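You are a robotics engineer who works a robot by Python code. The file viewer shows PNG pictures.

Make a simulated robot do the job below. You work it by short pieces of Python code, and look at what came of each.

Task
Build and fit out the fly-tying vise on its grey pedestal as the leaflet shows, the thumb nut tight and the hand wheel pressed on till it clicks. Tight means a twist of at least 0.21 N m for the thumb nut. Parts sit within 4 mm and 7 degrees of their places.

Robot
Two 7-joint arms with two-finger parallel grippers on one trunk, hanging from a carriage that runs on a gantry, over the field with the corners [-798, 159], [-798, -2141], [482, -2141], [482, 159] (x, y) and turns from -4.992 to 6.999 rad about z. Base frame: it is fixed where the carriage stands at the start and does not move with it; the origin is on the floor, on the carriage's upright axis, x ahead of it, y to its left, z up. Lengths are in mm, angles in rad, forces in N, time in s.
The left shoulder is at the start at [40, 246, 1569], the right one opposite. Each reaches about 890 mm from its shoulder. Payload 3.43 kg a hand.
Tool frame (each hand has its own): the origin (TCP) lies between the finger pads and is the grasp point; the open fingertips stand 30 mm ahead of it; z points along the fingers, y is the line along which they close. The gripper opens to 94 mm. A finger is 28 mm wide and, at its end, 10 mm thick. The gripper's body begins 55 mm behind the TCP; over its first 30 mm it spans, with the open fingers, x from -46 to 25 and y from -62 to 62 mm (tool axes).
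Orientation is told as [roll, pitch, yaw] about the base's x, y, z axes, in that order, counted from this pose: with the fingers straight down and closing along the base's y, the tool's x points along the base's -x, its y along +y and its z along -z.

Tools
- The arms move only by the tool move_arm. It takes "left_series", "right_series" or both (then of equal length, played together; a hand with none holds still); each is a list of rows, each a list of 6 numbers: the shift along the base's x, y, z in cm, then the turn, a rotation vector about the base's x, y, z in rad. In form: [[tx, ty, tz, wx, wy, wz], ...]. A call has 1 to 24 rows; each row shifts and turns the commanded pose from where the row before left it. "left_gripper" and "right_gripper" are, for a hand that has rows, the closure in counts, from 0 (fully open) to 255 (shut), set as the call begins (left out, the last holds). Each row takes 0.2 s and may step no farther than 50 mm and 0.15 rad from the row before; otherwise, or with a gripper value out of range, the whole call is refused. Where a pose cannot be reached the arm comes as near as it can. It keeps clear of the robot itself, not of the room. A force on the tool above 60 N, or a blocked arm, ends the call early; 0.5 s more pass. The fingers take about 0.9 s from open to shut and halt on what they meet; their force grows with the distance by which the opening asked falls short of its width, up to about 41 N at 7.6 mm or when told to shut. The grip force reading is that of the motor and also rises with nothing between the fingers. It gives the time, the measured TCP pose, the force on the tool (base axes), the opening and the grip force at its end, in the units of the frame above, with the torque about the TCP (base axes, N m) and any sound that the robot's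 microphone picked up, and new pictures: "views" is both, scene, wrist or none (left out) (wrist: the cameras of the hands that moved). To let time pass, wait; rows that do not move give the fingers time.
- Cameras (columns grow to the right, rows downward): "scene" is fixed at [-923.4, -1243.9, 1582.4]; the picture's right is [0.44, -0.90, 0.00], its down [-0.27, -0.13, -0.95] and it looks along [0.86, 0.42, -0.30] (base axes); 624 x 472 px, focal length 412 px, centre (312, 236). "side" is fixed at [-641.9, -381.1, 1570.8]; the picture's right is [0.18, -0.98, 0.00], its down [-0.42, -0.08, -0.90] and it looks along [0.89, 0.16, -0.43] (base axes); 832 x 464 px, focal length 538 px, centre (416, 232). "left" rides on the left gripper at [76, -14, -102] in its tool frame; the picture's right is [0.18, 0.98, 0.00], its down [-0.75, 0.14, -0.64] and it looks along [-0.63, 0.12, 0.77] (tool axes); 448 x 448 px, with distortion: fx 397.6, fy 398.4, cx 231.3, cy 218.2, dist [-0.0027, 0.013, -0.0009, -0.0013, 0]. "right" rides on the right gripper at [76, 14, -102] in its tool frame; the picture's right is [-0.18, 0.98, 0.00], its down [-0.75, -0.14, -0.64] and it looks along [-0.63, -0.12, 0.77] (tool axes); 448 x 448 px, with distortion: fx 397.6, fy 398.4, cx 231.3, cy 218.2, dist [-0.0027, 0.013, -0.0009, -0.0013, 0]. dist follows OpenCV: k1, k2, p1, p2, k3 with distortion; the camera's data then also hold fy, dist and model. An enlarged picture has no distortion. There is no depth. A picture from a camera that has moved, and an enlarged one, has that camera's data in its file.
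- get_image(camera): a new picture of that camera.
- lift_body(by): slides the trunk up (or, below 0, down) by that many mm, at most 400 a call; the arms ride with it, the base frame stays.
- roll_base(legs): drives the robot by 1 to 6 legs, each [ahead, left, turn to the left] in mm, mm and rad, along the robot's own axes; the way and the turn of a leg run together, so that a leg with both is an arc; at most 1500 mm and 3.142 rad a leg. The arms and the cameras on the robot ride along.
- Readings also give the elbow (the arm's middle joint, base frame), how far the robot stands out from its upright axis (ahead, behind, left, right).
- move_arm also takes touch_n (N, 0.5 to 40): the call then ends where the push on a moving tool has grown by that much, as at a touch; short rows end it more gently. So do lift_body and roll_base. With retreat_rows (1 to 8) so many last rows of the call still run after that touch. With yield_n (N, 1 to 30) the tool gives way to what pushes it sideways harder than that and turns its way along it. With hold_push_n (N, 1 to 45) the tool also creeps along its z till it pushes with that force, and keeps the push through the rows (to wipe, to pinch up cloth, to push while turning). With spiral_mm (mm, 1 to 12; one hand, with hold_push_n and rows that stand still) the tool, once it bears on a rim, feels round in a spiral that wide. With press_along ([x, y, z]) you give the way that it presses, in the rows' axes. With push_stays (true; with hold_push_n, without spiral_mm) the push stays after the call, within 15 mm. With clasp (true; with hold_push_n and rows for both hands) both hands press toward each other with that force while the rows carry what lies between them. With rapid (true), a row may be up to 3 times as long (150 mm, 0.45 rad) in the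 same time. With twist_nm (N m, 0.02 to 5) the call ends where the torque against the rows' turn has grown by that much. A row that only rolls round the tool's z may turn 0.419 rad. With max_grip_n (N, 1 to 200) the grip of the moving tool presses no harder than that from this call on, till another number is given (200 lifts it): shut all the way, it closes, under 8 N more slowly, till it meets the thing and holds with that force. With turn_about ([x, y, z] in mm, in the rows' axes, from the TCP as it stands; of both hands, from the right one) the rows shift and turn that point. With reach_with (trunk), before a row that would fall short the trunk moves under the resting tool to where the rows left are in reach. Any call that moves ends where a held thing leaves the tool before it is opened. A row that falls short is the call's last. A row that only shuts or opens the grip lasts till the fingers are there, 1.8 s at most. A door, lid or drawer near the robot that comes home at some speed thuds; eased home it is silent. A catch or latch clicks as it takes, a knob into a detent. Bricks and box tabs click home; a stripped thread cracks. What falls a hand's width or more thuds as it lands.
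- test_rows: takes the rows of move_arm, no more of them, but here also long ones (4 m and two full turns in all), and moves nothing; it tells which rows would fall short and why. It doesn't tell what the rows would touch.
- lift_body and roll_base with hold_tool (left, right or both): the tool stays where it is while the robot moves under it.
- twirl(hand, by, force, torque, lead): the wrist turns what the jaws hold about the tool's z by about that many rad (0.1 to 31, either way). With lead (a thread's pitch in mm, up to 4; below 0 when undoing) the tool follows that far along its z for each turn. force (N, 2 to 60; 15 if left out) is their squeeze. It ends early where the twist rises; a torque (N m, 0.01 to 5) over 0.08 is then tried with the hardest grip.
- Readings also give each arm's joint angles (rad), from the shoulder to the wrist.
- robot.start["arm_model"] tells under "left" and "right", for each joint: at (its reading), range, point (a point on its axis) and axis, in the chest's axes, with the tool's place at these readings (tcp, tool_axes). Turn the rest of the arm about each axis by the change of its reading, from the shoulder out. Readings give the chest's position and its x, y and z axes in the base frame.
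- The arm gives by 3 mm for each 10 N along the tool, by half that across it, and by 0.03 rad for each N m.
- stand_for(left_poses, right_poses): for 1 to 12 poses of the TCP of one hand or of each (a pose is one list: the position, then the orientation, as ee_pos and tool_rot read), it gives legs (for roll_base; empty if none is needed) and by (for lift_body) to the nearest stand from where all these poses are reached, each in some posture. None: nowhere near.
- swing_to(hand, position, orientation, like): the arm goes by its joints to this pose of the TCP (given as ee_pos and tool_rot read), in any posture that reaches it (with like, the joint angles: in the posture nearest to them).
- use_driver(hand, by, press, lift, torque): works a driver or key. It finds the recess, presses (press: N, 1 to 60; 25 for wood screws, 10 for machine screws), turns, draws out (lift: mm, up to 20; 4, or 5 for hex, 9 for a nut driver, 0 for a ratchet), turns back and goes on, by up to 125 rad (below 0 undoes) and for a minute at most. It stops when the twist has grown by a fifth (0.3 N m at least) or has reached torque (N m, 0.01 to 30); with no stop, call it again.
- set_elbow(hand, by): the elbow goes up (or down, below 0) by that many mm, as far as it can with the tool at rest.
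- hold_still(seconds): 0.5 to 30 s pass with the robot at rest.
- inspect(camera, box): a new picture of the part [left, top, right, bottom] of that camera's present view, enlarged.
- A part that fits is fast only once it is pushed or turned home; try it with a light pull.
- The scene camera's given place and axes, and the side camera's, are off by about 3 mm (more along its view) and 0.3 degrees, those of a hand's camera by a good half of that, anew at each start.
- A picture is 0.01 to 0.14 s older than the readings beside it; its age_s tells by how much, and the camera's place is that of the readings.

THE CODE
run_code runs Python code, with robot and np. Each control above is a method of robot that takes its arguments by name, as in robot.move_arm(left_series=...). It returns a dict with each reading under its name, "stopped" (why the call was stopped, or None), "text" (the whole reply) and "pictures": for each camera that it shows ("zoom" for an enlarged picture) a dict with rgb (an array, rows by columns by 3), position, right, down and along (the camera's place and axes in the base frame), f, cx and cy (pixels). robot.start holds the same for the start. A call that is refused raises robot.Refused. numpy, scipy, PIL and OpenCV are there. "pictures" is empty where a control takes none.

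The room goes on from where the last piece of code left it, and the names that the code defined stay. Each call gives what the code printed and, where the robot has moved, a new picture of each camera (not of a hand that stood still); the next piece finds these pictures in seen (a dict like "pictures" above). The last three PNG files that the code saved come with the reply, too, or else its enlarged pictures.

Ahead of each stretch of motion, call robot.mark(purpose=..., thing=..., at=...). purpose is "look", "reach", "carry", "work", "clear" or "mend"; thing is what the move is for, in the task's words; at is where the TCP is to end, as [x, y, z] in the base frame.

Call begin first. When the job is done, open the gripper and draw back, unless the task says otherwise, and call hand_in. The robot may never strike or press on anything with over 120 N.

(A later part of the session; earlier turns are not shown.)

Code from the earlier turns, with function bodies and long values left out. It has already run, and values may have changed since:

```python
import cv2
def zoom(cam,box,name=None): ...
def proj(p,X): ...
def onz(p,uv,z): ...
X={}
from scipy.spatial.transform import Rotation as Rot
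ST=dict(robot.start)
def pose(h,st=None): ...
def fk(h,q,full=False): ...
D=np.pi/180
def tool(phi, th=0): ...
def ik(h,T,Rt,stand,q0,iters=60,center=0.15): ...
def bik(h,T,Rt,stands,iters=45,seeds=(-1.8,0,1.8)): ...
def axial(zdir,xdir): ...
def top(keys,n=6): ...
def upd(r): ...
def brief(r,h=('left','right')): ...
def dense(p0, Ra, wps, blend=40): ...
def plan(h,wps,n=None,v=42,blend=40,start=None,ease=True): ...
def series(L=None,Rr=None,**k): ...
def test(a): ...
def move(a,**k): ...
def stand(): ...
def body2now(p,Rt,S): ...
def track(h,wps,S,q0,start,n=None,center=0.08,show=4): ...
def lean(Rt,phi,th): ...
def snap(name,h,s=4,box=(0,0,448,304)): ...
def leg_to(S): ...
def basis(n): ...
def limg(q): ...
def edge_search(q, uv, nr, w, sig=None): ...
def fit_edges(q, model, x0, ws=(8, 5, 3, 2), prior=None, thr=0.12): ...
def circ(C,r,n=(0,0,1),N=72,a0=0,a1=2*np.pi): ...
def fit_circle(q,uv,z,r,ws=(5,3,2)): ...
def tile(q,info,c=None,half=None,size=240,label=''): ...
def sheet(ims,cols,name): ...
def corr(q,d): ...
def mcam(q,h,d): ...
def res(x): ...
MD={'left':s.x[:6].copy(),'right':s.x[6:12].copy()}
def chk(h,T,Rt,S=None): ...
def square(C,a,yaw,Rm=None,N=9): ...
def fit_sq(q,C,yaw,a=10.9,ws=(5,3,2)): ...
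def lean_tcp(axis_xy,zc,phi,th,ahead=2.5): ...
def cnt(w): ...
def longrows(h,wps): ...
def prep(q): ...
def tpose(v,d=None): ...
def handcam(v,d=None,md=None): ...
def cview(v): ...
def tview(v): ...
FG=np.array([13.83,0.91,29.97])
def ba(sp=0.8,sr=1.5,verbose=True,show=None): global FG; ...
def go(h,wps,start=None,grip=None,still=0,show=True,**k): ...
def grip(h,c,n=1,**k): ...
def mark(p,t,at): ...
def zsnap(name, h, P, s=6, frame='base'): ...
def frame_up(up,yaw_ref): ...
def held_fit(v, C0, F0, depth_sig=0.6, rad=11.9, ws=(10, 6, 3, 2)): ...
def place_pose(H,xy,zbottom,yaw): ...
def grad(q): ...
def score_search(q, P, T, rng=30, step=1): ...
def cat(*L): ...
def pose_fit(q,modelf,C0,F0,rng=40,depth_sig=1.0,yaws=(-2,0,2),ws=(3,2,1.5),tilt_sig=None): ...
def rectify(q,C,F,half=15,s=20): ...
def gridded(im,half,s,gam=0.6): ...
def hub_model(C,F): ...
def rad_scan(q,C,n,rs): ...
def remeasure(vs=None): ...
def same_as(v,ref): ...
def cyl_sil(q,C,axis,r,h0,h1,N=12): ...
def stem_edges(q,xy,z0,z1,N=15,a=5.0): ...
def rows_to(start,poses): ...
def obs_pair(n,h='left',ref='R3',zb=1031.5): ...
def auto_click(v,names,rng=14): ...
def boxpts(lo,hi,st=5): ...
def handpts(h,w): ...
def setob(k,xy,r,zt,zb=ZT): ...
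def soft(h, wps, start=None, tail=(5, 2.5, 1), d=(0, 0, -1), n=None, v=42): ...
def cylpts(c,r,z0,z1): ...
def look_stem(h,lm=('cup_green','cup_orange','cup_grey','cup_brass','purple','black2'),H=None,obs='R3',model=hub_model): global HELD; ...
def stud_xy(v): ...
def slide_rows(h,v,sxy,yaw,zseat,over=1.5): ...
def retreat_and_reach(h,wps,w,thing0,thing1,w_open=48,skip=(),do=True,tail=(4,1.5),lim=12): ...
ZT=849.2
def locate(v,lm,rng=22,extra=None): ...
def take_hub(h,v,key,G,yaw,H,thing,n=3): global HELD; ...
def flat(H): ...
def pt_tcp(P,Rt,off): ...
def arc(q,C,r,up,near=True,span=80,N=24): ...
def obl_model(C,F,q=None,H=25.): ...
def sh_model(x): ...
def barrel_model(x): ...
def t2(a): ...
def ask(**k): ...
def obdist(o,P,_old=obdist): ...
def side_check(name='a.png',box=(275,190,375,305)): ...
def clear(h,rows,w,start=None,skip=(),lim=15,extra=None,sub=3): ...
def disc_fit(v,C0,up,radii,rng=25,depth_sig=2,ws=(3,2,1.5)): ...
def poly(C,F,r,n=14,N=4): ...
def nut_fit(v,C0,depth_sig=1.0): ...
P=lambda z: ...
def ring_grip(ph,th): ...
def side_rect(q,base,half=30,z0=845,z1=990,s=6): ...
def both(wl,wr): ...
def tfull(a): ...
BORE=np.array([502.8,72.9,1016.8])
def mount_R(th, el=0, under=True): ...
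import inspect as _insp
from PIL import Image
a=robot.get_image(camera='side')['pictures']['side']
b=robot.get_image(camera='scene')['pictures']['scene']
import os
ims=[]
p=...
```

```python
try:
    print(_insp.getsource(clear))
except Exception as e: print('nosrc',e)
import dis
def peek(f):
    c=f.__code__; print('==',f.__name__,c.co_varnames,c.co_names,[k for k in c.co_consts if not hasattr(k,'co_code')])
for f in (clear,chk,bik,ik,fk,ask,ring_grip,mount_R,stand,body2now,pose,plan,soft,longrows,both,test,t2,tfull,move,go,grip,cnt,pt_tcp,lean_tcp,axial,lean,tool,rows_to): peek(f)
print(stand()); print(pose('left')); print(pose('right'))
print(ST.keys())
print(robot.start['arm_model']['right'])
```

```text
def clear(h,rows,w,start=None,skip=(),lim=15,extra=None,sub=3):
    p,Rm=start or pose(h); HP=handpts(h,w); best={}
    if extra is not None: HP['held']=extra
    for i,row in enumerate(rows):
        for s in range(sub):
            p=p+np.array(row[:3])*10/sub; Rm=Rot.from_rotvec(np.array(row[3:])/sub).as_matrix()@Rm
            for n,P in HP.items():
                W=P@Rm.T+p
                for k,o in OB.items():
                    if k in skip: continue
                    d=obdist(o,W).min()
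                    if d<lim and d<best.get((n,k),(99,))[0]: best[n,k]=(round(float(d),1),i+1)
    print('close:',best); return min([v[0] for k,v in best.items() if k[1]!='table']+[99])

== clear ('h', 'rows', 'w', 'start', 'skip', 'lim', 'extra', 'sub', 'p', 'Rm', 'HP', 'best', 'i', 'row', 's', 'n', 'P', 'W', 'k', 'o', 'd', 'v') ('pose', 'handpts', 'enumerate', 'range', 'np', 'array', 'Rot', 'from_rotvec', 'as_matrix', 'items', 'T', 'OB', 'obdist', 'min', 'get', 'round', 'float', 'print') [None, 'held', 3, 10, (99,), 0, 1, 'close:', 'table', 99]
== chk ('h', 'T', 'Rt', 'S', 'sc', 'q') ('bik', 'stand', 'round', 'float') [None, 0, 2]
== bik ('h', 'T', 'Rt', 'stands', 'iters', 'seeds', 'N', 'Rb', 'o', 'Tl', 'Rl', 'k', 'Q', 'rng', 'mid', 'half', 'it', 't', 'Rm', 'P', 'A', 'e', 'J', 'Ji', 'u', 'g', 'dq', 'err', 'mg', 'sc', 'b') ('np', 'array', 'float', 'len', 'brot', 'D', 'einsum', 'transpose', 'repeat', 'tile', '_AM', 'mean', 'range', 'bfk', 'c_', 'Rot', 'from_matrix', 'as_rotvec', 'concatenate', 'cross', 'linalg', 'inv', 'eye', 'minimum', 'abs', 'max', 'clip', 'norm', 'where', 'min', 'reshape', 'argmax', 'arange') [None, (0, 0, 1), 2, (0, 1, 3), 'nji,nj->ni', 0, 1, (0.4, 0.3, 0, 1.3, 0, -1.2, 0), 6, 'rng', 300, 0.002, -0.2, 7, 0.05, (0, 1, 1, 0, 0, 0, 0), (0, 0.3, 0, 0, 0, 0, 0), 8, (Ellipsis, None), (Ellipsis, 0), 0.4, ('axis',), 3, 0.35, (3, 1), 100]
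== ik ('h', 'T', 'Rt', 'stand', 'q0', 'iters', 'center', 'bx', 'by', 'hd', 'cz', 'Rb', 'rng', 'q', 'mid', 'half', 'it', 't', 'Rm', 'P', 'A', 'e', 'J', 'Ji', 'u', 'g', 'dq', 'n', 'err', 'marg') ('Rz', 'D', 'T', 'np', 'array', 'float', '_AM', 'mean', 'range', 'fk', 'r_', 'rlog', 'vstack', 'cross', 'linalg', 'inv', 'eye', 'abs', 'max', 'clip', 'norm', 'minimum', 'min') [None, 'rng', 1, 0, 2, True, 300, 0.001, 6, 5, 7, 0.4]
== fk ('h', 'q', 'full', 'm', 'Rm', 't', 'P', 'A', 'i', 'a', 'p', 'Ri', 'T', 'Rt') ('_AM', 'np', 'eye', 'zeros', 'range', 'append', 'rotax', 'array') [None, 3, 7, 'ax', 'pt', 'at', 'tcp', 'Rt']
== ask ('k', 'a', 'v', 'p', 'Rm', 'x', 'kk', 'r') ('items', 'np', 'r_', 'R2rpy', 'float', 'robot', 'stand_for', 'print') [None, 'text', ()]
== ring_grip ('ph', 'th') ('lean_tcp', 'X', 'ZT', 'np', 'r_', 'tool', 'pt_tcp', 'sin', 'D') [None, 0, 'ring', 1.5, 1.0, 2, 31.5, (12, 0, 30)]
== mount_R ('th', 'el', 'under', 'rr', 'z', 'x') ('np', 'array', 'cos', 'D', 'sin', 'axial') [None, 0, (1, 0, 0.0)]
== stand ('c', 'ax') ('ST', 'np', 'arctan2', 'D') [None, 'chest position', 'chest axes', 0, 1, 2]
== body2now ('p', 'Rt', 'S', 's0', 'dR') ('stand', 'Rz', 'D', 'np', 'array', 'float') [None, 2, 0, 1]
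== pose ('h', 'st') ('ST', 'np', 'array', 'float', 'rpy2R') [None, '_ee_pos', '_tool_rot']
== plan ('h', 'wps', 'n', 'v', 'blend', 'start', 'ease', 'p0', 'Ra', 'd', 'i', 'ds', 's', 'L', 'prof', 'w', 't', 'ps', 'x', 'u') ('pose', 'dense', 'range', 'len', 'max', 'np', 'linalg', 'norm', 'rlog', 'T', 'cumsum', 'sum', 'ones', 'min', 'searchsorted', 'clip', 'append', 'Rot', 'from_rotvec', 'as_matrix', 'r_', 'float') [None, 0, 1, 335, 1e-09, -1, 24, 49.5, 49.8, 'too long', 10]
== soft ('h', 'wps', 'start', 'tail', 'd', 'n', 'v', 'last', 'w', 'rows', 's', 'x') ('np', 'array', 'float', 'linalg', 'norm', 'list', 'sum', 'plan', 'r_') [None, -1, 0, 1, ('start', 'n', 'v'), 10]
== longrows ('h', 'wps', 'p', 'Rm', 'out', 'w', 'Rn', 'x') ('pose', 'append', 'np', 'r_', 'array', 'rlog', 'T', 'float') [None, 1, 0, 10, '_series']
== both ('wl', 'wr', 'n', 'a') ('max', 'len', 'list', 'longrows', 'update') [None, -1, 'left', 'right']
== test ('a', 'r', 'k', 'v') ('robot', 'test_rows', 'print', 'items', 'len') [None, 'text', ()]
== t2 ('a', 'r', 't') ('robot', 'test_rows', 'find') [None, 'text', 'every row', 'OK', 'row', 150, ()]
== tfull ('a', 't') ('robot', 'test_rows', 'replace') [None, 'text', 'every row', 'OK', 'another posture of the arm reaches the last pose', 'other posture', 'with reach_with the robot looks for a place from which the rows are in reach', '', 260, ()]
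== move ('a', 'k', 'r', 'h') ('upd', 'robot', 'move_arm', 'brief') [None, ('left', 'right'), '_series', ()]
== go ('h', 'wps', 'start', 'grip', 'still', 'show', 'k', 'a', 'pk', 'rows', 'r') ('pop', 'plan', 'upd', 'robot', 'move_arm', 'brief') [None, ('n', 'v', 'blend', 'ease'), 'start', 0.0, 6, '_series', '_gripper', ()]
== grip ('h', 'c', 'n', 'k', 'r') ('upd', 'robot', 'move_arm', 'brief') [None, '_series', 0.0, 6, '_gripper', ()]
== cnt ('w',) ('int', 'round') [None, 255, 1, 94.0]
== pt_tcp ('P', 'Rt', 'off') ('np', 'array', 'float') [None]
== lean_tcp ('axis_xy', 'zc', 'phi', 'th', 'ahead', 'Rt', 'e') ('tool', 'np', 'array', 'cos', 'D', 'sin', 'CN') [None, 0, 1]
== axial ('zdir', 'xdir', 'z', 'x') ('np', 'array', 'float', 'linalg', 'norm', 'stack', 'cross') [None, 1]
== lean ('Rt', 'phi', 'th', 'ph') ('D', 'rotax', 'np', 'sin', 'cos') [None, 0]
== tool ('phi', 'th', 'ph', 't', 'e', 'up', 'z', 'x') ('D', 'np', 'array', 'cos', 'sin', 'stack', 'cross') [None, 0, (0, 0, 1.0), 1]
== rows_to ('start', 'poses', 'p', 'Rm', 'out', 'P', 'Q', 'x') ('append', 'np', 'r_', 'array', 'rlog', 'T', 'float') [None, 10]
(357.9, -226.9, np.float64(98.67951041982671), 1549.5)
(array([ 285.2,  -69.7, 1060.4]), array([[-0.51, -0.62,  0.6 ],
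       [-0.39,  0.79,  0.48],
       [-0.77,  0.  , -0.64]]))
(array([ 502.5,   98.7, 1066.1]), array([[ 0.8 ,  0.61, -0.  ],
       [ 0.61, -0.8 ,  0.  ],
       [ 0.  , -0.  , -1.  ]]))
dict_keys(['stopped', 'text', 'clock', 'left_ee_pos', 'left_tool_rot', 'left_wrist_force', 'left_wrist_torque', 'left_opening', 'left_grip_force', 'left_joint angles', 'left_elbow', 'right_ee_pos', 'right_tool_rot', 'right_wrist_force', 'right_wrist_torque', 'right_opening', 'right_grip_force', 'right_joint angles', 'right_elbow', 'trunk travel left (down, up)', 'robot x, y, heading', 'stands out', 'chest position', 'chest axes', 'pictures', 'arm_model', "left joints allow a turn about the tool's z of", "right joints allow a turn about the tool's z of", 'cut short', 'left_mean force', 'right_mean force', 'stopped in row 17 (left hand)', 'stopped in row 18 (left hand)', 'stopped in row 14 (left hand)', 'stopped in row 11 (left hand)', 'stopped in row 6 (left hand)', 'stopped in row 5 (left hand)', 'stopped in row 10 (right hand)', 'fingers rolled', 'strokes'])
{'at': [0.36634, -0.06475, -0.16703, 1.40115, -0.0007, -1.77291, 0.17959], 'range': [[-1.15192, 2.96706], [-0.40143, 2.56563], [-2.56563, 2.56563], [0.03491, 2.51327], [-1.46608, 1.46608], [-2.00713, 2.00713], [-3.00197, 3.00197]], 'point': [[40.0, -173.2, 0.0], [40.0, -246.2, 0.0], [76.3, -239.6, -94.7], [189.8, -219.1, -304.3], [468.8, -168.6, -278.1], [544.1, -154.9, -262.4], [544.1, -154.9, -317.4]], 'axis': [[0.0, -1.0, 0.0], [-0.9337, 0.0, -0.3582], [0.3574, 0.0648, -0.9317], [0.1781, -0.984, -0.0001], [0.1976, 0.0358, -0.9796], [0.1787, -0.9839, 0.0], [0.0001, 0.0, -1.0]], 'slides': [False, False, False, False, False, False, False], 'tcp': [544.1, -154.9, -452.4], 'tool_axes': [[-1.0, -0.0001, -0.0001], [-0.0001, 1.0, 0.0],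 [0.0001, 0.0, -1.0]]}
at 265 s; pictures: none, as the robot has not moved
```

```python
print(BORE)
AX=np.array([1.,0,0]); BF=np.array([485.8,72.9,1016.8])   # barrel's -x face
def up(p,dz): return np.array(p,float)+[0,0,dz]
def Lhold(roll,ln=0,lnaz=0,s=-33):
    # roll: azimuth of camera about +x axis measured from -y(front)=0, up=90, back=180, down=270
    xd=np.array([0,-np.cos(roll*D),np.sin(roll*D)])
    Rt=axial(AX,xd)
    if ln: Rt=Rt@Rot.from_rotvec([0,ln*D,0]).as_matrix()
    return pt_tcp(BF+AX*(s+22),Rt,[0,0,22])
def wheel_mount(th,el,dx=0):
    Rt=mount_R(abs(th),el,th<0)
    # disc's outer face at 554.8; pad corner 3 mm inside of it
    return pt_tcp(BF+AX*(34+8+27-3+dx),Rt,[12 if th<0 else -12,0,30])
S0_=stand()
for dz in (0,-60,-120,-180):
    S=(S0_[0],S0_[1],S0_[2],S0_[3]+dz)
    print('dz',dz,'L',[(r,chk('left',*Lhold(r),S)[0]) for r in (0,45,90,180,225,270,315)])
    for th in (-55,-50,-45,60):
        print('   th',th,[(el,chk('right',*wheel_mount(th,el),S)[0]) for el in (0,20,40,60,80)])
```

```text
[ 502.8   72.9 1016.8]
dz 0 L [(0, 0.34), (45, -2.7), (90, 0.55), (180, 0.52), (225, 0.38), (270, 0.53), (315, 0.39)]
   th -55 [(0, 0.09), (20, 0.2), (40, 0.2), (60, 0.02), (80, 0.01)]
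   th -50 [(0, 0.02), (20, 0.13), (40, 0.13), (60, -0.2), (80, -0.22)]
   th -45 [(0, -0.14), (20, 0.06), (40, 0.06), (60, -0.43), (80, -0.46)]
   th 60 [(0, 0.14), (20, 0.27), (40, 0.26), (60, 0.13), (80, 0.07)]
dz -60 L [(0, 0.38), (45, -3.23), (90, 0.5), (180, 0.49), (225, 0.39), (270, 0.52), (315, 0.4)]
   th -55 [(0, 0.16), (20, 0.23), (40, -0.76), (60, -0.42), (80, -0.52)]
   th -50 [(0, 0.09), (20, 0.15), (40, -1.02), (60, -0.7), (80, -0.79)]
   th -45 [(0, 0.03), (20, 0.08), (40, -1.23), (60, -0.97), (80, -1.04)]
   th 60 [(0, 0.23), (20, 0.28), (40, 0.22), (60, -0.24), (80, -0.25)]
dz -120 L [(0, 0.4), (45, -3.26), (90, 0.46), (180, 0.47), (225, 0.41), (270, 0.5), (315, 0.42)]
   th -55 [(0, 0.22), (20, 0.21), (40, -1.31), (60, -0.95), (80, -1.16)]
   th -50 [(0, 0.15), (20, 0.16), (40, -1.56), (60, -1.27), (80, -1.45)]
   th -45 [(0, 0.07), (20, 0.09), (40, -1.81), (60, -1.58), (80, -1.73)]
   th 60 [(0, 0.29), (20, 0.26), (40, 0.17), (60, -0.68), (80, -0.86)]
dz -180 L [(0, 0.41), (45, -3.13), (90, 0.45), (180, 0.46), (225, 0.43), (270, 0.49), (315, 0.43)]
   th -55 [(0, 0.24), (20, 0.19), (40, -1.91), (60, -1.41), (80, -2.0)]
   th -50 [(0, 0.19), (20, 0.15), (40, -2.24), (60, -1.59), (80, -2.32)]
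   th -45 [(0, 0.11), (20, 0.09), (40, -2.56), (60, -1.78), (80, -2.05)]
   th 60 [(0, 0.28), (20, 0.23), (40, 0.1), (60, -1.23), (80, -1.67)]
at 265 s; pictures: none, as the robot has not moved
```

```python
SP=np.array([771.3,168.1,913.5]); WH=np.array([762.3,74.4,ZT])
def spin_pick(ph,th,h=15,zp=20):   # pad point [0,0,zp] on the axis, h above the collar's bottom
    return pt_tcp(SP+[0,0,h],tool(ph,th),[0,0,zp])
def spin_ins(th,el,dx=0,h=15,zp=20):
    return pt_tcp(BF+AX*(dx-h),mount_R(th,el,False),[0,0,zp])
def wheel_pick(ph,th,dz=0):
    return pt_tcp(WH+[0,0,3+dz],tool(ph,th),[12 if th<0 else -12,0,30])
pR,RR=pose('right'); pL,RL=pose('left')
Lpark=(np.array([130,-90,1060.]),RL)
for th in (60,70,80):
  for ph in (70,90,110):
    out=[]
    for el in (0,20,40):
        a=spin_pick(ph,th); b=spin_ins(th,el,-65); c=spin_ins(th,el,0)
        wr=[(up(pR,40),RR),(a[0]-a[1][:,2]*50+[0,0,20],a[1]),a,(up(a[0],40),a[1]),(np.array([560,-60,1060.]),b[1]),b,c]
        out.append(tfull(both([Lpark],wr))[:70])
    print(th,ph,out)
```

```text
60 70 ['right hand would fall short: row 2, 5, 6, 7 (row 2: joint 3 at its end', 'right hand would fall short: row 2, 5, 6, 7 (row 2: joint 3 at its end', 'right hand would fall short: row 2, 5, 6, 7 (row 2: joint 3 at its end']
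60 90 ['right hand would fall short: row 5, 6, 7 (row 5: joint 5, 7 at its end', 'right hand would fall short: row 5, 6, 7 (row 5: joint 5, 7 at its end', 'right hand would fall short: row 5, 6, 7 (row 5: joint 5, 7 at its end']
60 110 ['right hand would fall short: row 5, 6, 7 (row 5: joint 5, 7 at its end', 'right hand would fall short: row 5, 6, 7 (row 5: joint 5, 7 at its end', 'right hand would fall short: row 5, 6, 7 (row 5: joint 5, 7 at its end']
70 70 ['right hand would fall short: row 3, 5, 6, 7 (row 3: joint 3, 5 at its ', 'right hand would fall short: row 3, 5, 6, 7 (row 3: joint 3, 5 at its ', 'right hand would fall short: row 3, 5, 6, 7 (row 3: joint 3, 5 at its ']
70 90 ['right hand would fall short: row 5, 6, 7 (row 5: joint 5, 7 at its end', 'right hand would fall short: row 5, 6, 7 (row 5: joint 5, 7 at its end', 'right hand would fall short: row 5, 6, 7 (row 5: joint 5, 7 at its end']
70 110 ['right hand would fall short: row 5, 6, 7 (row 5: joint 5, 7 at its end', 'right hand would fall short: row 5, 6, 7 (row 5: joint 5, 7 at its end', 'right hand would fall short: row 5, 6, 7 (row 5: joint 5, 7 at its end']
80 70 ['right hand would fall short: row 2, 3, 4, 5, 6, 7 (row 2: joint 3, 5 a', 'right hand would fall short: row 2, 3, 4, 5, 6, 7 (row 2: joint 3, 5 a', 'right hand would fall short: row 2, 3, 4, 5, 6, 7 (row 2: joint 3, 5 a']
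80 90 ['right hand would fall short: row 2, 5, 6, 7 (row 2: joint 3 at its end', 'right hand would fall short: row 2, 5, 6, 7 (row 2: joint 3 at its end', 'right hand would fall short: row 2, 5, 6, 7 (row 2: joint 3 at its end']
80 110 ['right hand would fall short: row 5, 6, 7 (row 5: joint 5, 7 at its end', 'right hand would fall short: row 5, 6, 7 (row 5: joint 5, 7 at its end', 'right hand would fall short: row 5, 6, 7 (row 5: joint 5, 7 at its end']
at 265 s; pictures: scene, side
```

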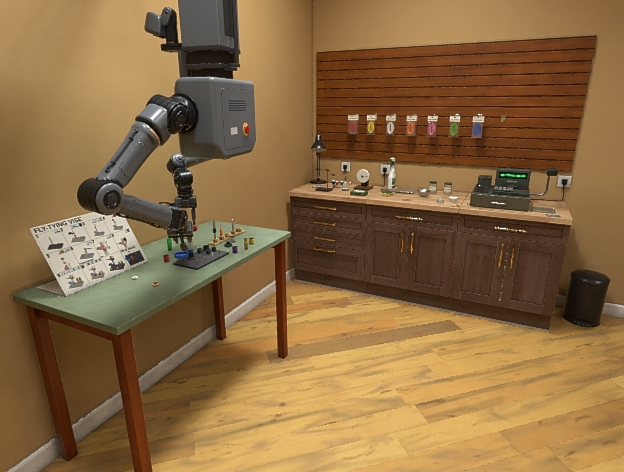

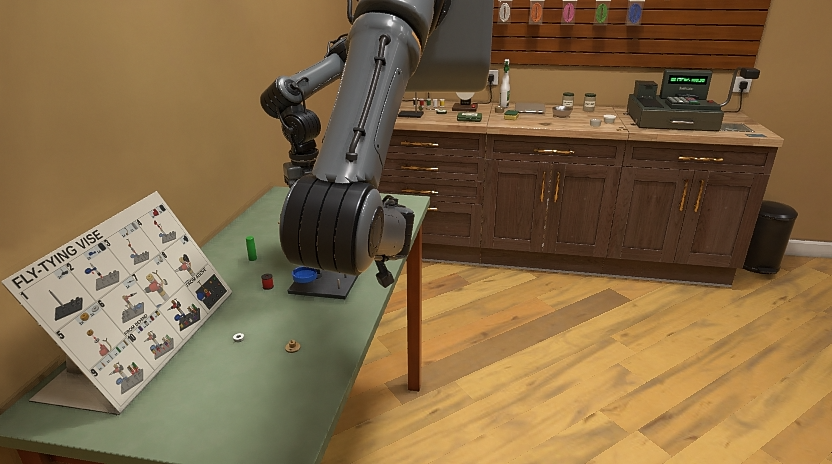

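```python
import itertools,time
print(ST['right_joint angles'],ST['left_joint angles'])
stands=np.array(list(itertools.product((300,360,420,478),(-380,-320,-260,-200,-140),(40,55,70,85,100),(1450,1520,1590))),float)
def bik2(h,T,Rt,stands):
    sc,q=bik(h,T,Rt,stands,iters=35)
    return np.where(sc>0,np.minimum(sc,q[:,1]+0.25),sc),q
t0=time.time()
def spin_pickL(ph,th=0): return pt_tcp(SP+[0,0,13],tool(ph,th),[0,0,20])
A={ (ph,th):bik2('left',*spin_pickL(ph,th),stands) for ph,th in((200,0),(270,0),(200,-25),(180,-40))}
B={ r:bik2('left',*Lhold(r),stands) for r in(90,270)}
Wm={ (th,el):bik2('right',*wheel_mount(th,el),stands) for th,el in((-55,0),(-55,20),(-55,40),(-55,60))}
print(time.time()-t0)
best=lambda Dd:np.max([v[0] for v in Dd.values()],0)
sc=np.minimum(np.minimum(best(A),best(B)),best(Wm))
for i in np.argsort(-sc)[:15]:
    print(stands[i],round(sc[i],2),{k:round(float(v[0][i]),2) for k,v in A.items()},{k:round(float(v[0][i]),2) for k,v in B.items()},{k:round(float(v[0][i]),2) for k,v in Wm.items()})
```

```text
[0.784, 0.794, -1.393, 2.035, -1.431, -0.656, 0.646] [0.326, 0.92, -1.878, 2.176, 0.515, -0.449, 0.309]
4.2553017139434814
[ 360. -140.   40. 1450.] 0.41 {(200, 0): 0.06, (270, 0): 0.03, (200, -25): 0.37, (180, -40): 0.44} {90: 0.19, 270: 0.52} {(-55, 0): 0.41, (-55, 20): 0.41, (-55, 40): 0.29, (-55, 60): 0.06}
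[ 360. -140.   40. 1520.] 0.37 {(200, 0): 0.07, (270, 0): 0.03, (200, -25): 0.33, (180, -40): 0.39} {90: 0.34, 270: 0.6} {(-55, 0): 0.32, (-55, 20): 0.37, (-55, 40): 0.3, (-55, 60): 0.22}
[ 300. -200.   40. 1450.] 0.37 {(200, 0): -0.04, (270, 0): -0.04, (200, -25): 0.27, (180, -40): 0.37} {90: 0.29, 270: 0.57} {(-55, 0): 0.37, (-55, 20): 0.37, (-55, 40): 0.25, (-55, 60): 0.24}
[ 300. -140.   40. 1450.] 0.34 {(200, 0): -0.06, (270, 0): -0.07, (200, -25): 0.24, (180, -40): 0.34} {90: 0.2, 270: 0.56} {(-55, 0): 0.49, (-55, 20): 0.49, (-55, 40): 0.37, (-55, 60): 0.17}
[ 420. -140.   40. 1450.] 0.33 {(200, 0): 0.11, (270, 0): 0.11, (200, -25): 0.48, (180, -40): 0.52} {90: 0.21, 270: 0.45} {(-55, 0): 0.32, (-55, 20): 0.33, (-55, 40): 0.21, (-55, 60): -0.11}
[ 300. -260.   40. 1450.] 0.31 {(200, 0): -0.06, (270, 0): -0.06, (200, -25): 0.29, (180, -40): 0.39} {90: 0.39, 270: 0.62} {(-55, 0): 0.24, (-55, 20): 0.25, (-55, 40): 0.28, (-55, 60): 0.31}
[ 360. -140.   40. 1590.] 0.29 {(200, 0): -0.09, (270, 0): -0.09, (200, -25): 0.22, (180, -40): 0.3} {90: 0.47, 270: 0.71} {(-55, 0): 0.18, (-55, 20): 0.29, (-55, 40): 0.29, (-55, 60): 0.29}
[ 300. -200.   40. 1520.] 0.29 {(200, 0): -0.28, (270, 0): -0.28, (200, -25): 0.19, (180, -40): 0.29} {90: 0.41, 270: 0.74} {(-55, 0): 0.29, (-55, 20): 0.34, (-55, 40): 0.29, (-55, 60): 0.38}
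[ 300. -260.   40. 1520.] 0.29 {(200, 0): -0.42, (270, 0): -0.45, (200, -25): 0.2, (180, -40): 0.31} {90: 0.48, 270: 0.78} {(-55, 0): 0.16, (-55, 20): 0.22, (-55, 40): 0.2, (-55, 60): 0.29}
[ 360. -200.   40. 1450.] 0.28 {(200, 0): 0.12, (270, 0): 0.06, (200, -25): 0.39, (180, -40): 0.47} {90: 0.29, 270: 0.53} {(-55, 0): 0.28, (-55, 20): 0.28, (-55, 40): 0.16, (-55, 60): 0.14}
[ 420. -140.   40. 1520.] 0.28 {(200, 0): 0.19, (270, 0): 0.13, (200, -25): 0.45, (180, -40): 0.48} {90: 0.36, 270: 0.51} {(-55, 0): 0.23, (-55, 20): 0.28, (-55, 40): 0.22, (-55, 60): 0.13}
[ 360. -200.   40. 1520.] 0.27 {(200, 0): 0.05, (270, 0): 0.07, (200, -25): 0.35, (180, -40): 0.42} {90: 0.41, 270: 0.62} {(-55, 0): 0.2, (-55, 20): 0.25, (-55, 40): 0.19, (-55, 60): 0.27}
[ 300. -140.   40. 1520.] 0.27 {(200, 0): -0.36, (270, 0): -0.37, (200, -25): 0.17, (180, -40): 0.27} {90: 0.34, 270: 0.71} {(-55, 0): 0.41, (-55, 20): 0.46, (-55, 40): 0.37, (-55, 60): 0.3}
[ 360. -200.   55. 1450.] 0.26 {(200, 0): -0.35, (270, 0): -0.36, (200, -25): 0.16, (180, -40): 0.26} {90: 0.28, 270: 0.59} {(-55, 0): 0.25, (-55, 20): 0.26, (-55, 40): 0.13, (-55, 60): 0.02}
[ 420. -140.   55. 1450.] 0.25 {(200, 0): -0.04, (270, 0): -0.05, (200, -25): 0.29, (180, -40): 0.36} {90: 0.18, 270: 0.53} {(-55, 0): 0.24, (-55, 20): 0.25, (-55, 40): 0.15, (-55, 60): -0.52}
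at 265 s; pictures: none, as the robot has not moved
```

```python
def ring_mount(th,el,dx=0):
    # hand on the +x side, leaning |th| toward el (0 front, 90 top); th>0: camera near the axis
    rr=np.array([0,-np.cos(el*D),np.sin(el*D)]); t=abs(th)*D
    z=-np.cos(t)*AX-np.sin(t)*rr; x=np.sin(t)*AX-np.cos(t)*rr
    Rt=axial(z,x if th>0 else -x)
    return pt_tcp(BF+AX*(34+2+dx),Rt,[-12 if th>0 else 12,0,30])
stands=np.array(list(itertools.product((360,420,470),(-240,-190,-140,-90,-40),(10,20,30,40,50),(1480,1550))),float)
A={ (ph,th):bik2('left',*spin_pickL(ph,th),stands) for ph,th in((200,0),(200,-15))}
B={ r:bik2('left',*Lhold(r),stands) for r in(90,180,270)}
Wm={ (th,el):bik2('right',*wheel_mount(th,el),stands) for th,el in((-55,0),(-55,20),(-55,40))}
Rm_={ (th,el):bik2('right',*ring_mount(th,el,30),stands) for th,el in((35,0),(35,45),(35,90),(-35,0),(-35,45),(-35,90))}
Wp={ ph:bik2('right',*wheel_pick(ph,-55),stands) for ph in(-60,-90,-120,-150)}
sc=np.min([A[(200,0)][0],best(B),best(Wm),best(Rm_),best(Wp)],0)
f=lambda Dd,i:{k:round(float(v[0][i]),2) for k,v in Dd.items()}
for i in np.argsort(-sc)[:10]:
    print(stands[i],round(sc[i],2),f(A,i),f(B,i),f(Wm,i),'\n     ',f(Rm_,i),f(Wp,i))
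```

```text
[ 360.  -90.   20. 1550.] 0.31 {(200, 0): 0.31, (200, -15): 0.46} {90: 0.28, 180: 0.47, 270: 0.48} {(-55, 0): 0.43, (-55, 20): 0.49, (-55, 40): 0.46} 
      {(35, 0): -0.06, (35, 45): -0.97, (35, 90): -0.98, (-35, 0): 0.32, (-35, 45): -1.06, (-35, 90): -0.53} {-60: -0.08, -90: 0.41, -120: 0.39, -150: 0.2}
[ 420.  -40.   10. 1550.] 0.28 {(200, 0): 0.37, (200, -15): 0.61} {90: 0.18, 180: 0.31, 270: 0.31} {(-55, 0): 0.54, (-55, 20): 0.59, (-55, 40): 0.57} 
      {(35, 0): -0.67, (35, 45): -0.77, (35, 90): -0.67, (-35, 0): 0.28, (-35, 45): -0.85, (-35, 90): -0.49} {-60: -0.12, -90: 0.42, -120: 0.41, -150: 0.24}
[ 470.  -40.   30. 1550.] 0.27 {(200, 0): 0.31, (200, -15): 0.51} {90: 0.24, 180: 0.4, 270: 0.41} {(-55, 0): 0.35, (-55, 20): 0.44, (-55, 40): 0.41} 
      {(35, 0): -2.4, (35, 45): 0.26, (35, 90): -0.47, (-35, 0): 0.27, (-35, 45): -0.85, (-35, 90): -0.31} {-60: 0.55, -90: 0.62, -120: 0.53, -150: 0.3}
[ 470.  -90.   30. 1550.] 0.27 {(200, 0): 0.33, (200, -15): 0.52} {90: 0.27, 180: 0.39, 270: 0.41} {(-55, 0): 0.25, (-55, 20): 0.33, (-55, 40): 0.3} 
      {(35, 0): -2.42, (35, 45): 0.26, (35, 90): -0.7, (-35, 0): 0.27, (-35, 45): -0.98, (-35, 90): -0.24} {-60: 0.51, -90: 0.54, -120: 0.44, -150: 0.2}
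[ 420.  -90.   20. 1550.] 0.27 {(200, 0): 0.35, (200, -15): 0.55} {90: 0.24, 180: 0.39, 270: 0.39} {(-55, 0): 0.39, (-55, 20): 0.44, (-55, 40): 0.41} 
      {(35, 0): -0.43, (35, 45): -0.97, (35, 90): -0.87, (-35, 0): 0.27, (-35, 45): -1.04, (-35, 90): -0.46} {-60: -0.1, -90: 0.44, -120: 0.39, -150: 0.18}
[ 420. -140.   30. 1550.] 0.26 {(200, 0): 0.31, (200, -15): 0.47} {90: 0.35, 180: 0.46, 270: 0.48} {(-55, 0): 0.22, (-55, 20): 0.29, (-55, 40): 0.25} 
      {(35, 0): -0.35, (35, 45): 0.24, (35, 90): -0.63, (-35, 0): 0.26, (-35, 45): -1.24, (-35, 90): -0.62} {-60: 0.06, -90: 0.46, -120: 0.37, -150: 0.12}
[ 420.  -90.   30. 1550.] 0.26 {(200, 0): 0.28, (200, -15): 0.45} {90: 0.31, 180: 0.46, 270: 0.48} {(-55, 0): 0.33, (-55, 20): 0.4, (-55, 40): 0.36} 
      {(35, 0): -2.28, (35, 45): 0.25, (35, 90): -0.78, (-35, 0): 0.26, (-35, 45): -1.04, (-35, 90): -0.39} {-60: 0.29, -90: 0.55, -120: 0.46, -150: 0.25}
[ 470.  -90.   20. 1480.] 0.26 {(200, 0): 0.3, (200, -15): 0.6} {90: 0.19, 180: 0.26, 270: 0.26} {(-55, 0): 0.45, (-55, 20): 0.48, (-55, 40): 0.39} 
      {(35, 0): -2.67, (35, 45): -0.97, (35, 90): -0.84, (-35, 0): 0.26, (-35, 45): -1.02, (-35, 90): -0.79} {-60: 0.25, -90: 0.53, -120: 0.47, -150: 0.26}
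[ 360.  -40.   20. 1550.] 0.26 {(200, 0): 0.26, (200, -15): 0.42} {90: 0.24, 180: 0.48, 270: 0.49} {(-55, 0): 0.54, (-55, 20): 0.6, (-55, 40): 0.58} 
      {(35, 0): -0.84, (35, 45): -0.89, (35, 90): -0.79, (-35, 0): 0.33, (-35, 45): -0.97, (-35, 90): -0.61} {-60: -0.12, -90: 0.51, -120: 0.48, -150: 0.32}
[ 360.  -40.   10. 1550.] 0.26 {(200, 0): 0.34, (200, -15): 0.53} {90: 0.2, 180: 0.4, 270: 0.41} {(-55, 0): 0.55, (-55, 20): 0.6, (-55, 40): 0.59} 
      {(35, 0): -0.07, (35, 45): -0.88, (35, 90): -0.85, (-35, 0): 0.26, (-35, 45): -0.97, (-35, 90): -0.57} {-60: -0.2, -90: 0.25, -120: 0.38, -150: 0.24}
at 265 s; pictures: none, as the robot has not moved
```

```python
stands=np.array(list(itertools.product((400,440,476),(-200,-150,-100,-50),(20,30,40,50),(1500,1550))),float)
A={ (ph,th):bik2('left',*spin_pickL(ph,th),stands) for ph,th in((200,0),)}
B={ r:bik2('left',*Lhold(r),stands) for r in(270,)}
Wm={ (th,el):bik2('right',*wheel_mount(th,el),stands) for th,el in((-55,20),)}
Rm_={ (th,el):bik2('right',*ring_mount(th,el,30),stands) for th in(-35,-45,-52,45,55) for el in(-15,0,20,45)}
sc=np.min([A[(200,0)][0],best(B),best(Wm),best(Rm_)],0)
f=lambda Dd,i:{k:round(float(v[0][i]),2) for k,v in Dd.items() if v[0][i]>0.1}
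for i in np.argsort(-sc)[:8]:
    print(stands[i],round(sc[i],2),f(A,i),f(B,i),f(Wm,i),'\n     ',f(Rm_,i))
i=np.argsort(-sc)[0]
for k,v in Rm_.items(): print(k,np.round(v[0][i],2),np.round(v[1][i],2))
for ph in(-70,-50,-30,-10):
    print(ph,[(th,tfull(both([Lpark],[(up(pR,50),RR),(up(ring_grip(ph,th)[0],60),ring_grip(ph,th)[1]),ring_grip(ph,th)]))[:90]) for th in(-35,-45,-52)])
```

```text
[ 440. -100.   20. 1550.] 0.36 {(200, 0): 0.37} {270: 0.36} {(-55, 20): 0.4} 
      {(-35, -15): 0.26, (-35, 0): 0.25, (-45, -15): 0.33, (-45, 0): 0.26, (-45, 20): 0.24, (-52, -15): 0.37, (-52, 0): 0.29, (-52, 20): 0.29, (45, -15): 0.37, (45, 20): 0.3, (45, 45): 0.25, (55, -15): 0.49, (55, 0): 0.49, (55, 20): 0.38, (55, 45): 0.29}
[ 400. -100.   20. 1550.] 0.35 {(200, 0): 0.35} {270: 0.42} {(-55, 20): 0.44} 
      {(-35, -15): 0.26, (-35, 0): 0.32, (-45, -15): 0.33, (-45, 0): 0.26, (-45, 20): 0.21, (-52, -15): 0.37, (-52, 0): 0.28, (-52, 20): 0.27, (45, -15): 0.36, (45, 20): 0.29, (45, 45): 0.24, (55, -15): 0.48, (55, 0): 0.48, (55, 20): 0.36, (55, 45): 0.28}
[ 440.  -50.   20. 1550.] 0.34 {(200, 0): 0.34} {270: 0.36} {(-55, 20): 0.52} 
      {(-35, -15): 0.38, (-35, 0): 0.24, (-45, -15): 0.34, (-45, 0): 0.27, (-45, 20): 0.24, (-52, -15): 0.33, (-52, 0): 0.29, (-52, 20): 0.29, (45, -15): 0.47, (45, 20): 0.3, (45, 45): 0.25, (55, -15): 0.61, (55, 0): 0.46, (55, 20): 0.36, (55, 45): 0.29}
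[ 476.  -50.   30. 1550.] 0.32 {(200, 0): 0.32} {270: 0.4} {(-55, 20): 0.41} 
      {(-35, -15): 0.29, (-35, 0): 0.27, (-35, 20): 0.22, (-45, -15): 0.31, (-45, 0): 0.31, (-45, 20): 0.31, (-52, -15): 0.33, (-52, 0): 0.34, (-52, 20): 0.36, (45, -15): 0.66, (45, 0): 0.46, (45, 20): 0.36, (45, 45): 0.3, (55, -15): 0.7, (55, 0): 0.6, (55, 20): 0.47, (55, 45): 0.36}
[ 400. -150.   20. 1550.] 0.31 {(200, 0): 0.39} {270: 0.42} {(-55, 20): 0.31} 
      {(-35, -15): 0.13, (-35, 0): 0.18, (-45, -15): 0.21, (-45, 0): 0.27, (-45, 20): 0.2, (-52, -15): 0.25, (-52, 0): 0.27, (-52, 20): 0.27, (45, -15): 0.22, (45, 20): 0.3, (45, 45): 0.24, (55, -15): 0.34, (55, 0): 0.41, (55, 20): 0.38, (55, 45): 0.29}
[ 476.  -50.   20. 1550.] 0.31 {(200, 0): 0.38} {270: 0.31} {(-55, 20): 0.49} 
      {(-35, -15): 0.31, (-35, 0): 0.24, (-45, -15): 0.31, (-45, 0): 0.27, (-45, 20): 0.25, (-52, -15): 0.31, (-52, 0): 0.3, (-52, 20): 0.3, (45, -15): 0.43, (45, 20): 0.31, (45, 45): 0.26, (55, -15): 0.61, (55, 0): 0.48, (55, 20): 0.38, (55, 45): 0.3}
[ 400.  -50.   20. 1550.] 0.31 {(200, 0): 0.31} {270: 0.42} {(-55, 20): 0.55} 
      {(-35, -15): 0.38, (-35, 0): 0.26, (-45, -15): 0.41, (-45, 0): 0.27, (-45, 20): 0.22, (-52, -15): 0.37, (-52, 0): 0.29, (-52, 20): 0.28, (45, -15): 0.49, (45, 20): 0.29, (45, 45): 0.24, (55, -15): 0.61, (55, 0): 0.45, (55, 20): 0.34, (55, 45): 0.28}
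[ 440. -100.   30. 1550.] 0.31 {(200, 0): 0.31} {270: 0.45} {(-55, 20): 0.35} 
      {(-35, -15): 0.37, (-35, 0): 0.26, (-35, 20): 0.2, (-45, -15): 0.34, (-45, 0): 0.3, (-45, 20): 0.29, (-52, -15): 0.34, (-52, 0): 0.33, (-52, 20): 0.34, (45, -15): 0.56, (45, 0): 0.47, (45, 20): 0.35, (45, 45): 0.29, (55, -15): 0.61, (55, 0): 0.59, (55, 20): 0.45, (55, 45): 0.34}
(-35, -15) 0.26 [ 0.59  0.01 -1.73  0.7  -0.93  1.23  1.12]
(-35, 0) 0.25 [ 0.48  0.08 -1.34  0.81 -1.22  0.77  1.18]
(-35, 20) -1.77 [-0.14 -0.4   0.06  1.25  0.92 -2.01 -1.29]
(-35, 45) -1.06 [-0.17 -0.4  -0.17  1.32  0.96 -2.01 -0.83]
(-45, -15) 0.33 [ 0.45  0.08 -1.45  0.74 -1.06  1.08  0.99]
(-45, 0) 0.26 [ 0.27  0.17 -1.03  0.99 -1.2   0.55  1.18]
(-45, 20) 0.24 [ 0.16  0.21 -0.85  1.26 -1.23  0.12  1.57]
(-45, 45) -0.74 [-0.24 -0.4  -0.26  1.43  1.25 -2.01 -1.02]
(-52, -15) 0.37 [ 0.33  0.12 -1.26  0.79 -1.1   0.98  0.94]
(-52, 0) 0.29 [ 0.13  0.2  -0.87  1.09 -1.18  0.45  1.18]
(-52, 20) 0.29 [ 0.01  0.22 -0.73  1.38 -1.18  0.01  1.55]
(-52, 45) -0.82 [-0.3  -0.4  -0.28  1.51  1.4  -1.93 -1.15]
(45, -15) 0.37 [ 0.45  0.12 -1.49  0.81 -0.93  1.09 -2.04]
(45, 0) -2.45 [-0.13 -0.4   0.31  1.24  0.92 -2.01  1.46]
(45, 20) 0.3 [ 0.19  0.24 -0.94  1.28 -1.16  0.18 -1.53]
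(45, 45) 0.25 [ 0.27  0.23 -1.    1.42 -1.21 -0.12 -1.01]
(55, -15) 0.49 [ 0.33  0.24 -1.41  0.99 -0.67  1.03 -1.85]
(55, 0) 0.49 [ 0.13  0.28 -1.    1.19 -0.98  0.54 -1.84]
(55, 20) 0.38 [-0.01  0.26 -0.76  1.44 -1.09  0.02 -1.57]
(55, 45) 0.29 [ 0.07  0.24 -0.83  1.59 -1.17 -0.38 -1.07]
-70 [(-35, 'OK'), (-45, 'OK'), (-52, 'OK')]
-50 [(-35, 'OK'), (-45, 'OK'), (-52, 'OK')]
-30 [(-35, 'OK'), (-45, 'OK'), (-52, 'OK')]
-10 [(-35, 'OK'), (-45, 'OK'), (-52, 'OK')]
at 265 s; pictures: scene, side
```

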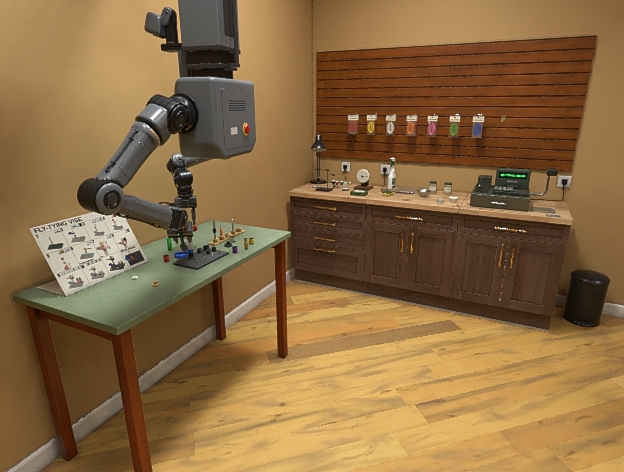

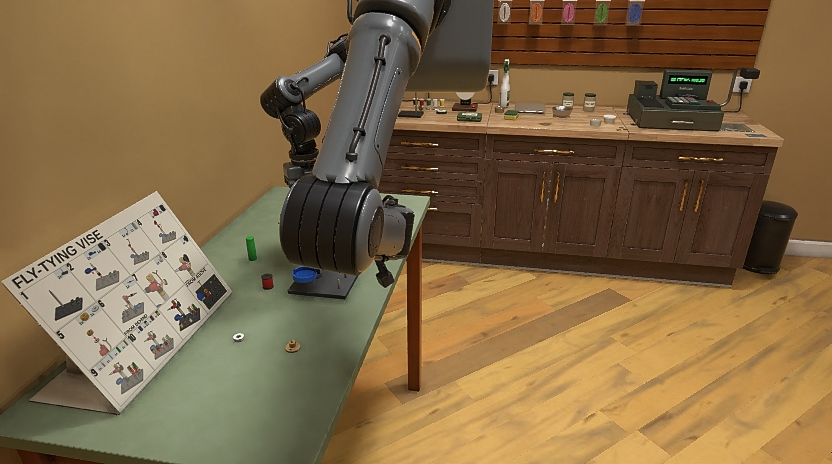

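```python
print(FG, ST['left_elbow'],ST['right_elbow'],ST['stands out'])
sc_=robot.get_image(camera='scene')['pictures']['scene']
for uv in((120,420),(220,348),(290,290)): print('wall foot',onz(sc_,uv,0))
def emu(wps,S): return [body2now(up(w[0],stand()[3]-S[3]),w[1],S) for w in wps]
def pitchL(a): return tool(180,-a)     # camera underside, pointing to +x by a degrees
def seqL(S):
    pk=spin_pickL(195); H=Lhold(270)
    return [(np.array([600,220,1090.]),pk[1]),(up(pk[0],70),pk[1]),pk,(up(pk[0],35),pk[1]),(np.array([720,130,1140.]),pitchL(60)),(np.array([560,90,1165.]),pitchL(85)),(np.array([430,75,1130.]),pitchL(90)),(H[0]-AX*68,H[1]),H]
def seqR(S,elr=10,elw=20,php=-100):
    r0=ring_mount(-45,elr,35); r1=ring_mount(-45,elr,0); wp=wheel_pick(php,-55)
    return [(r0[0]+[30,-70,40],r0[1]),r0,r1,(r1[0]+[35,-25,10],r1[1]),(wp[0]+[0,-20,110],wp[1]),wp,(up(wp[0],110),wp[1]),wheel_mount(-55,elw,45),wheel_mount(-55,elw,0)]
for S in [(460,-90,30,1550),(460,-130,30,1550),(440,-130,30,1550),(440,-130,22,1550),(470,-130,36,1550),(420,-140,28,1550),(440,-160,25,1550)]:
    L=seqL(S); R=seqR(S)
    print(S,'L:',tfull(both(emu(L,S),emu(R[:1],S)))[:200])
    print('    R:',tfull(both(emu([L[6],L[-1]],S),emu([R[0]]+R,S)))[:200])
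```

```text
[13.83  0.85 29.88] [-150.3, -201.8, 1328.3] [784.2, 67.0, 1368.2] [411.0, 94.0, 571.0, 538.0]
wall foot [231.73 451.3    0.  ]
wall foot [1010.18  405.21    0.  ]
wall foot [2038.26  427.32    0.  ]
(460, -90, 30, 1550) L: OK
    R: OK
(460, -130, 30, 1550) L: OK
    R: OK
(440, -130, 30, 1550) L: OK
    R: OK
(440, -130, 22, 1550) L: OK
    R: OK
(470, -130, 36, 1550) L: OK
    R: OK
(420, -140, 28, 1550) L: OK
    R: OK
(440, -160, 25, 1550) L: OK
    R: OK
at 265 s; pictures: scene, side
```

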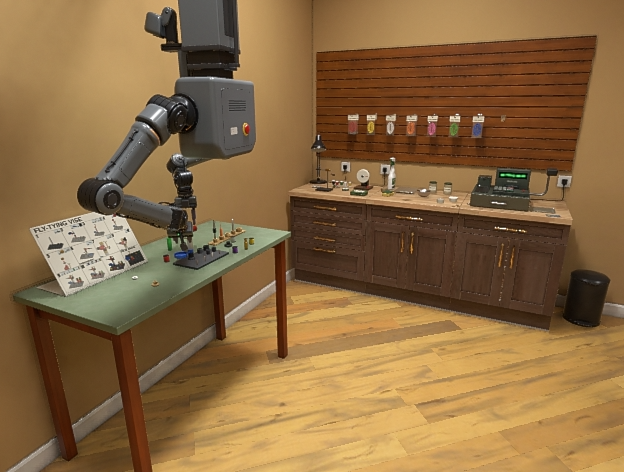

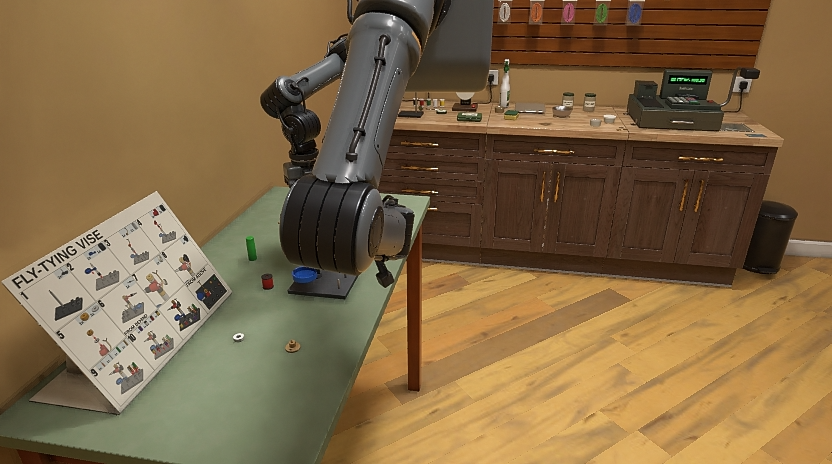

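```python
z1=zoom('scene',[60,340,220,461]); z2=zoom('scene',[200,240,340,346]); z3=zoom('side',[0,330,160,419])
def overlay(z,name):
    im=z['rgb'].copy()
    for y,c in((400,(255,0,0)),(450,(0,255,0)),(500,(0,0,255)),(550,(255,255,0))):
        P=np.array([[x,y,0] for x in np.linspace(-400,2400,200)]); u=proj(z,P)
        for p in u[::2]: cv2.circle(im,(int(p[0]),int(p[1])),1,c,-1)
    Image.fromarray(im).save(name)
overlay(z1,'a.png'); overlay(z2,'b.png')
sd=robot.get_image(camera='side')['pictures']['side']; im=cv2.resize(sd['rgb'],None,fx=1.5,fy=1.5)
for y,c in((400,(255,0,0)),(450,(0,255,0)),(500,(0,0,255))):
    for p in proj(sd,np.array([[x,y,ZT] for x in np.linspace(-100,1200,60)]))*1.5: cv2.circle(im,(int(p[0]),int(p[1])),1,c,-1)
Image.fromarray(im).save('c.png')
```

```text
at 265 s; pictures: a.png, b.png, c.png
```

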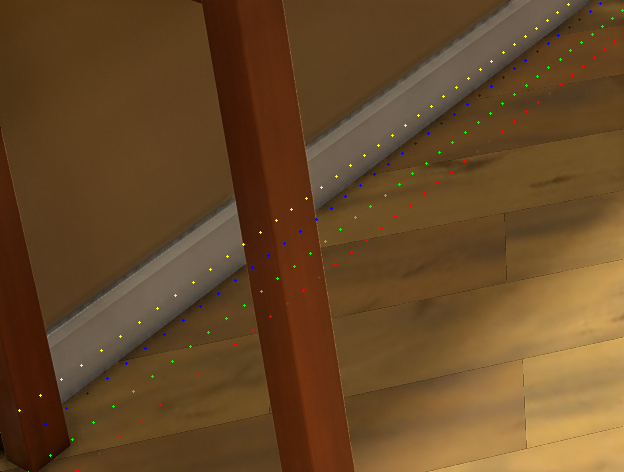

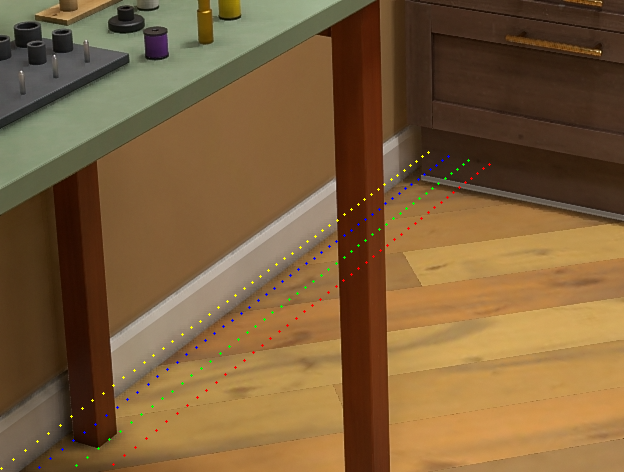

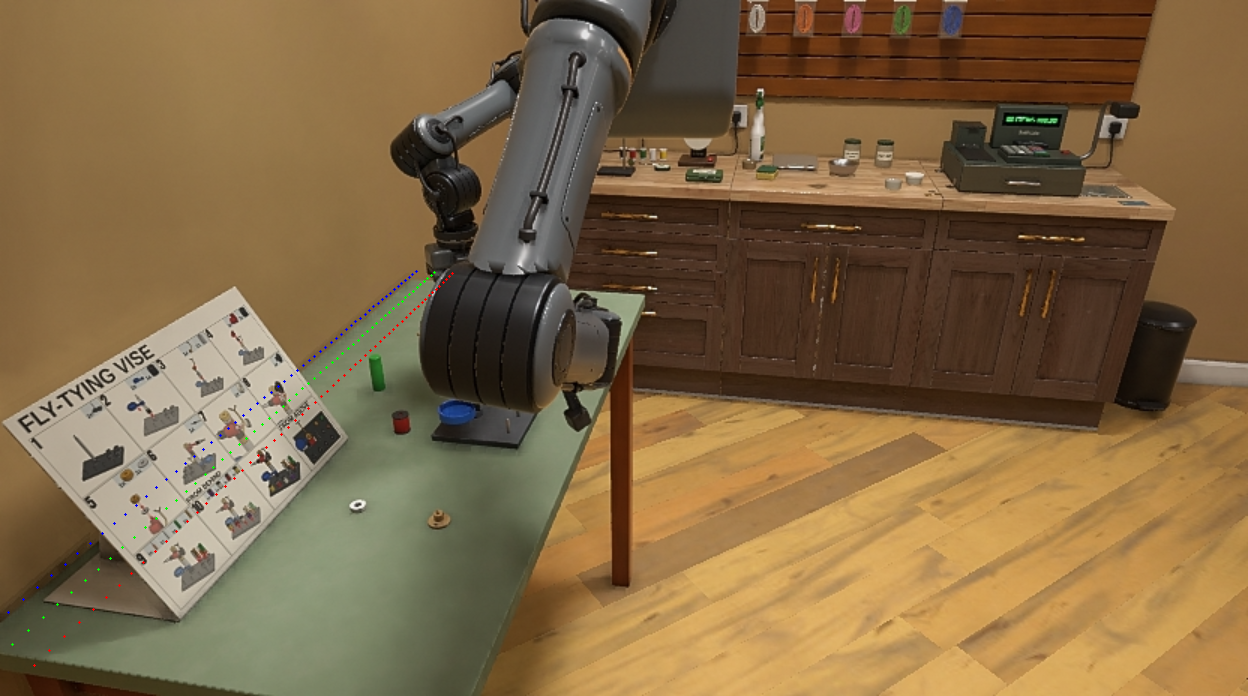

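```python
pR,RR=pose('right')
G=ring_grip(-40,-45); print(G[0])
wps=[(up(pR,42),RR,25),(np.array([360,150,1085.]),tool(-5,-18),80),(up(G[0],75)+[12,-8,0],G[1],50),(up(G[0],11),G[1])]
rows=soft('right',wps,tail=(4,1.5)); print(len(rows))
print(tfull({'right_series':rows})); print(clear('right',rows,46,lim=30))
print(clear('right',[[0,0,-1.1,0,0,0]],46,start=(up(G[0],11),G[1]),lim=30,skip=('ring',)))
# what the camera will see there
def willsee(h,T,Rt,names):
    c=mcam(dict(f=398.4,cx=231.3,cy=218.2),h,MD[h]); o={}
    for k in names:
        P=Rt.T@((X[k] if isinstance(k,str) else np.array(k))-T)
        if (P-c['position'])@c['along']>10:
            u=proj(c,P)
            if 0<u[0]<448 and 0<u[1]<330: o[k if isinstance(k,str) else tuple(k)]=np.round(u).astype(int).tolist()
    return o
print(willsee('right',up(G[0],11),G[1],['ring','peg','green','redspool']))
```

```text
[240.77 169.23 881.81]
18
OK
close: {('finger', 'stack'): (7.9, 1), ('finger', 'barrel'): (12.0, 1), ('finger', 'ring'): (12.8, 18), ('finger', 'table'): (11.7, 18)}
7.9
close: {('finger', 'table'): (0.7, 1)}
99
{'ring': [218, 106]}
at 265 s; pictures: scene, side
```

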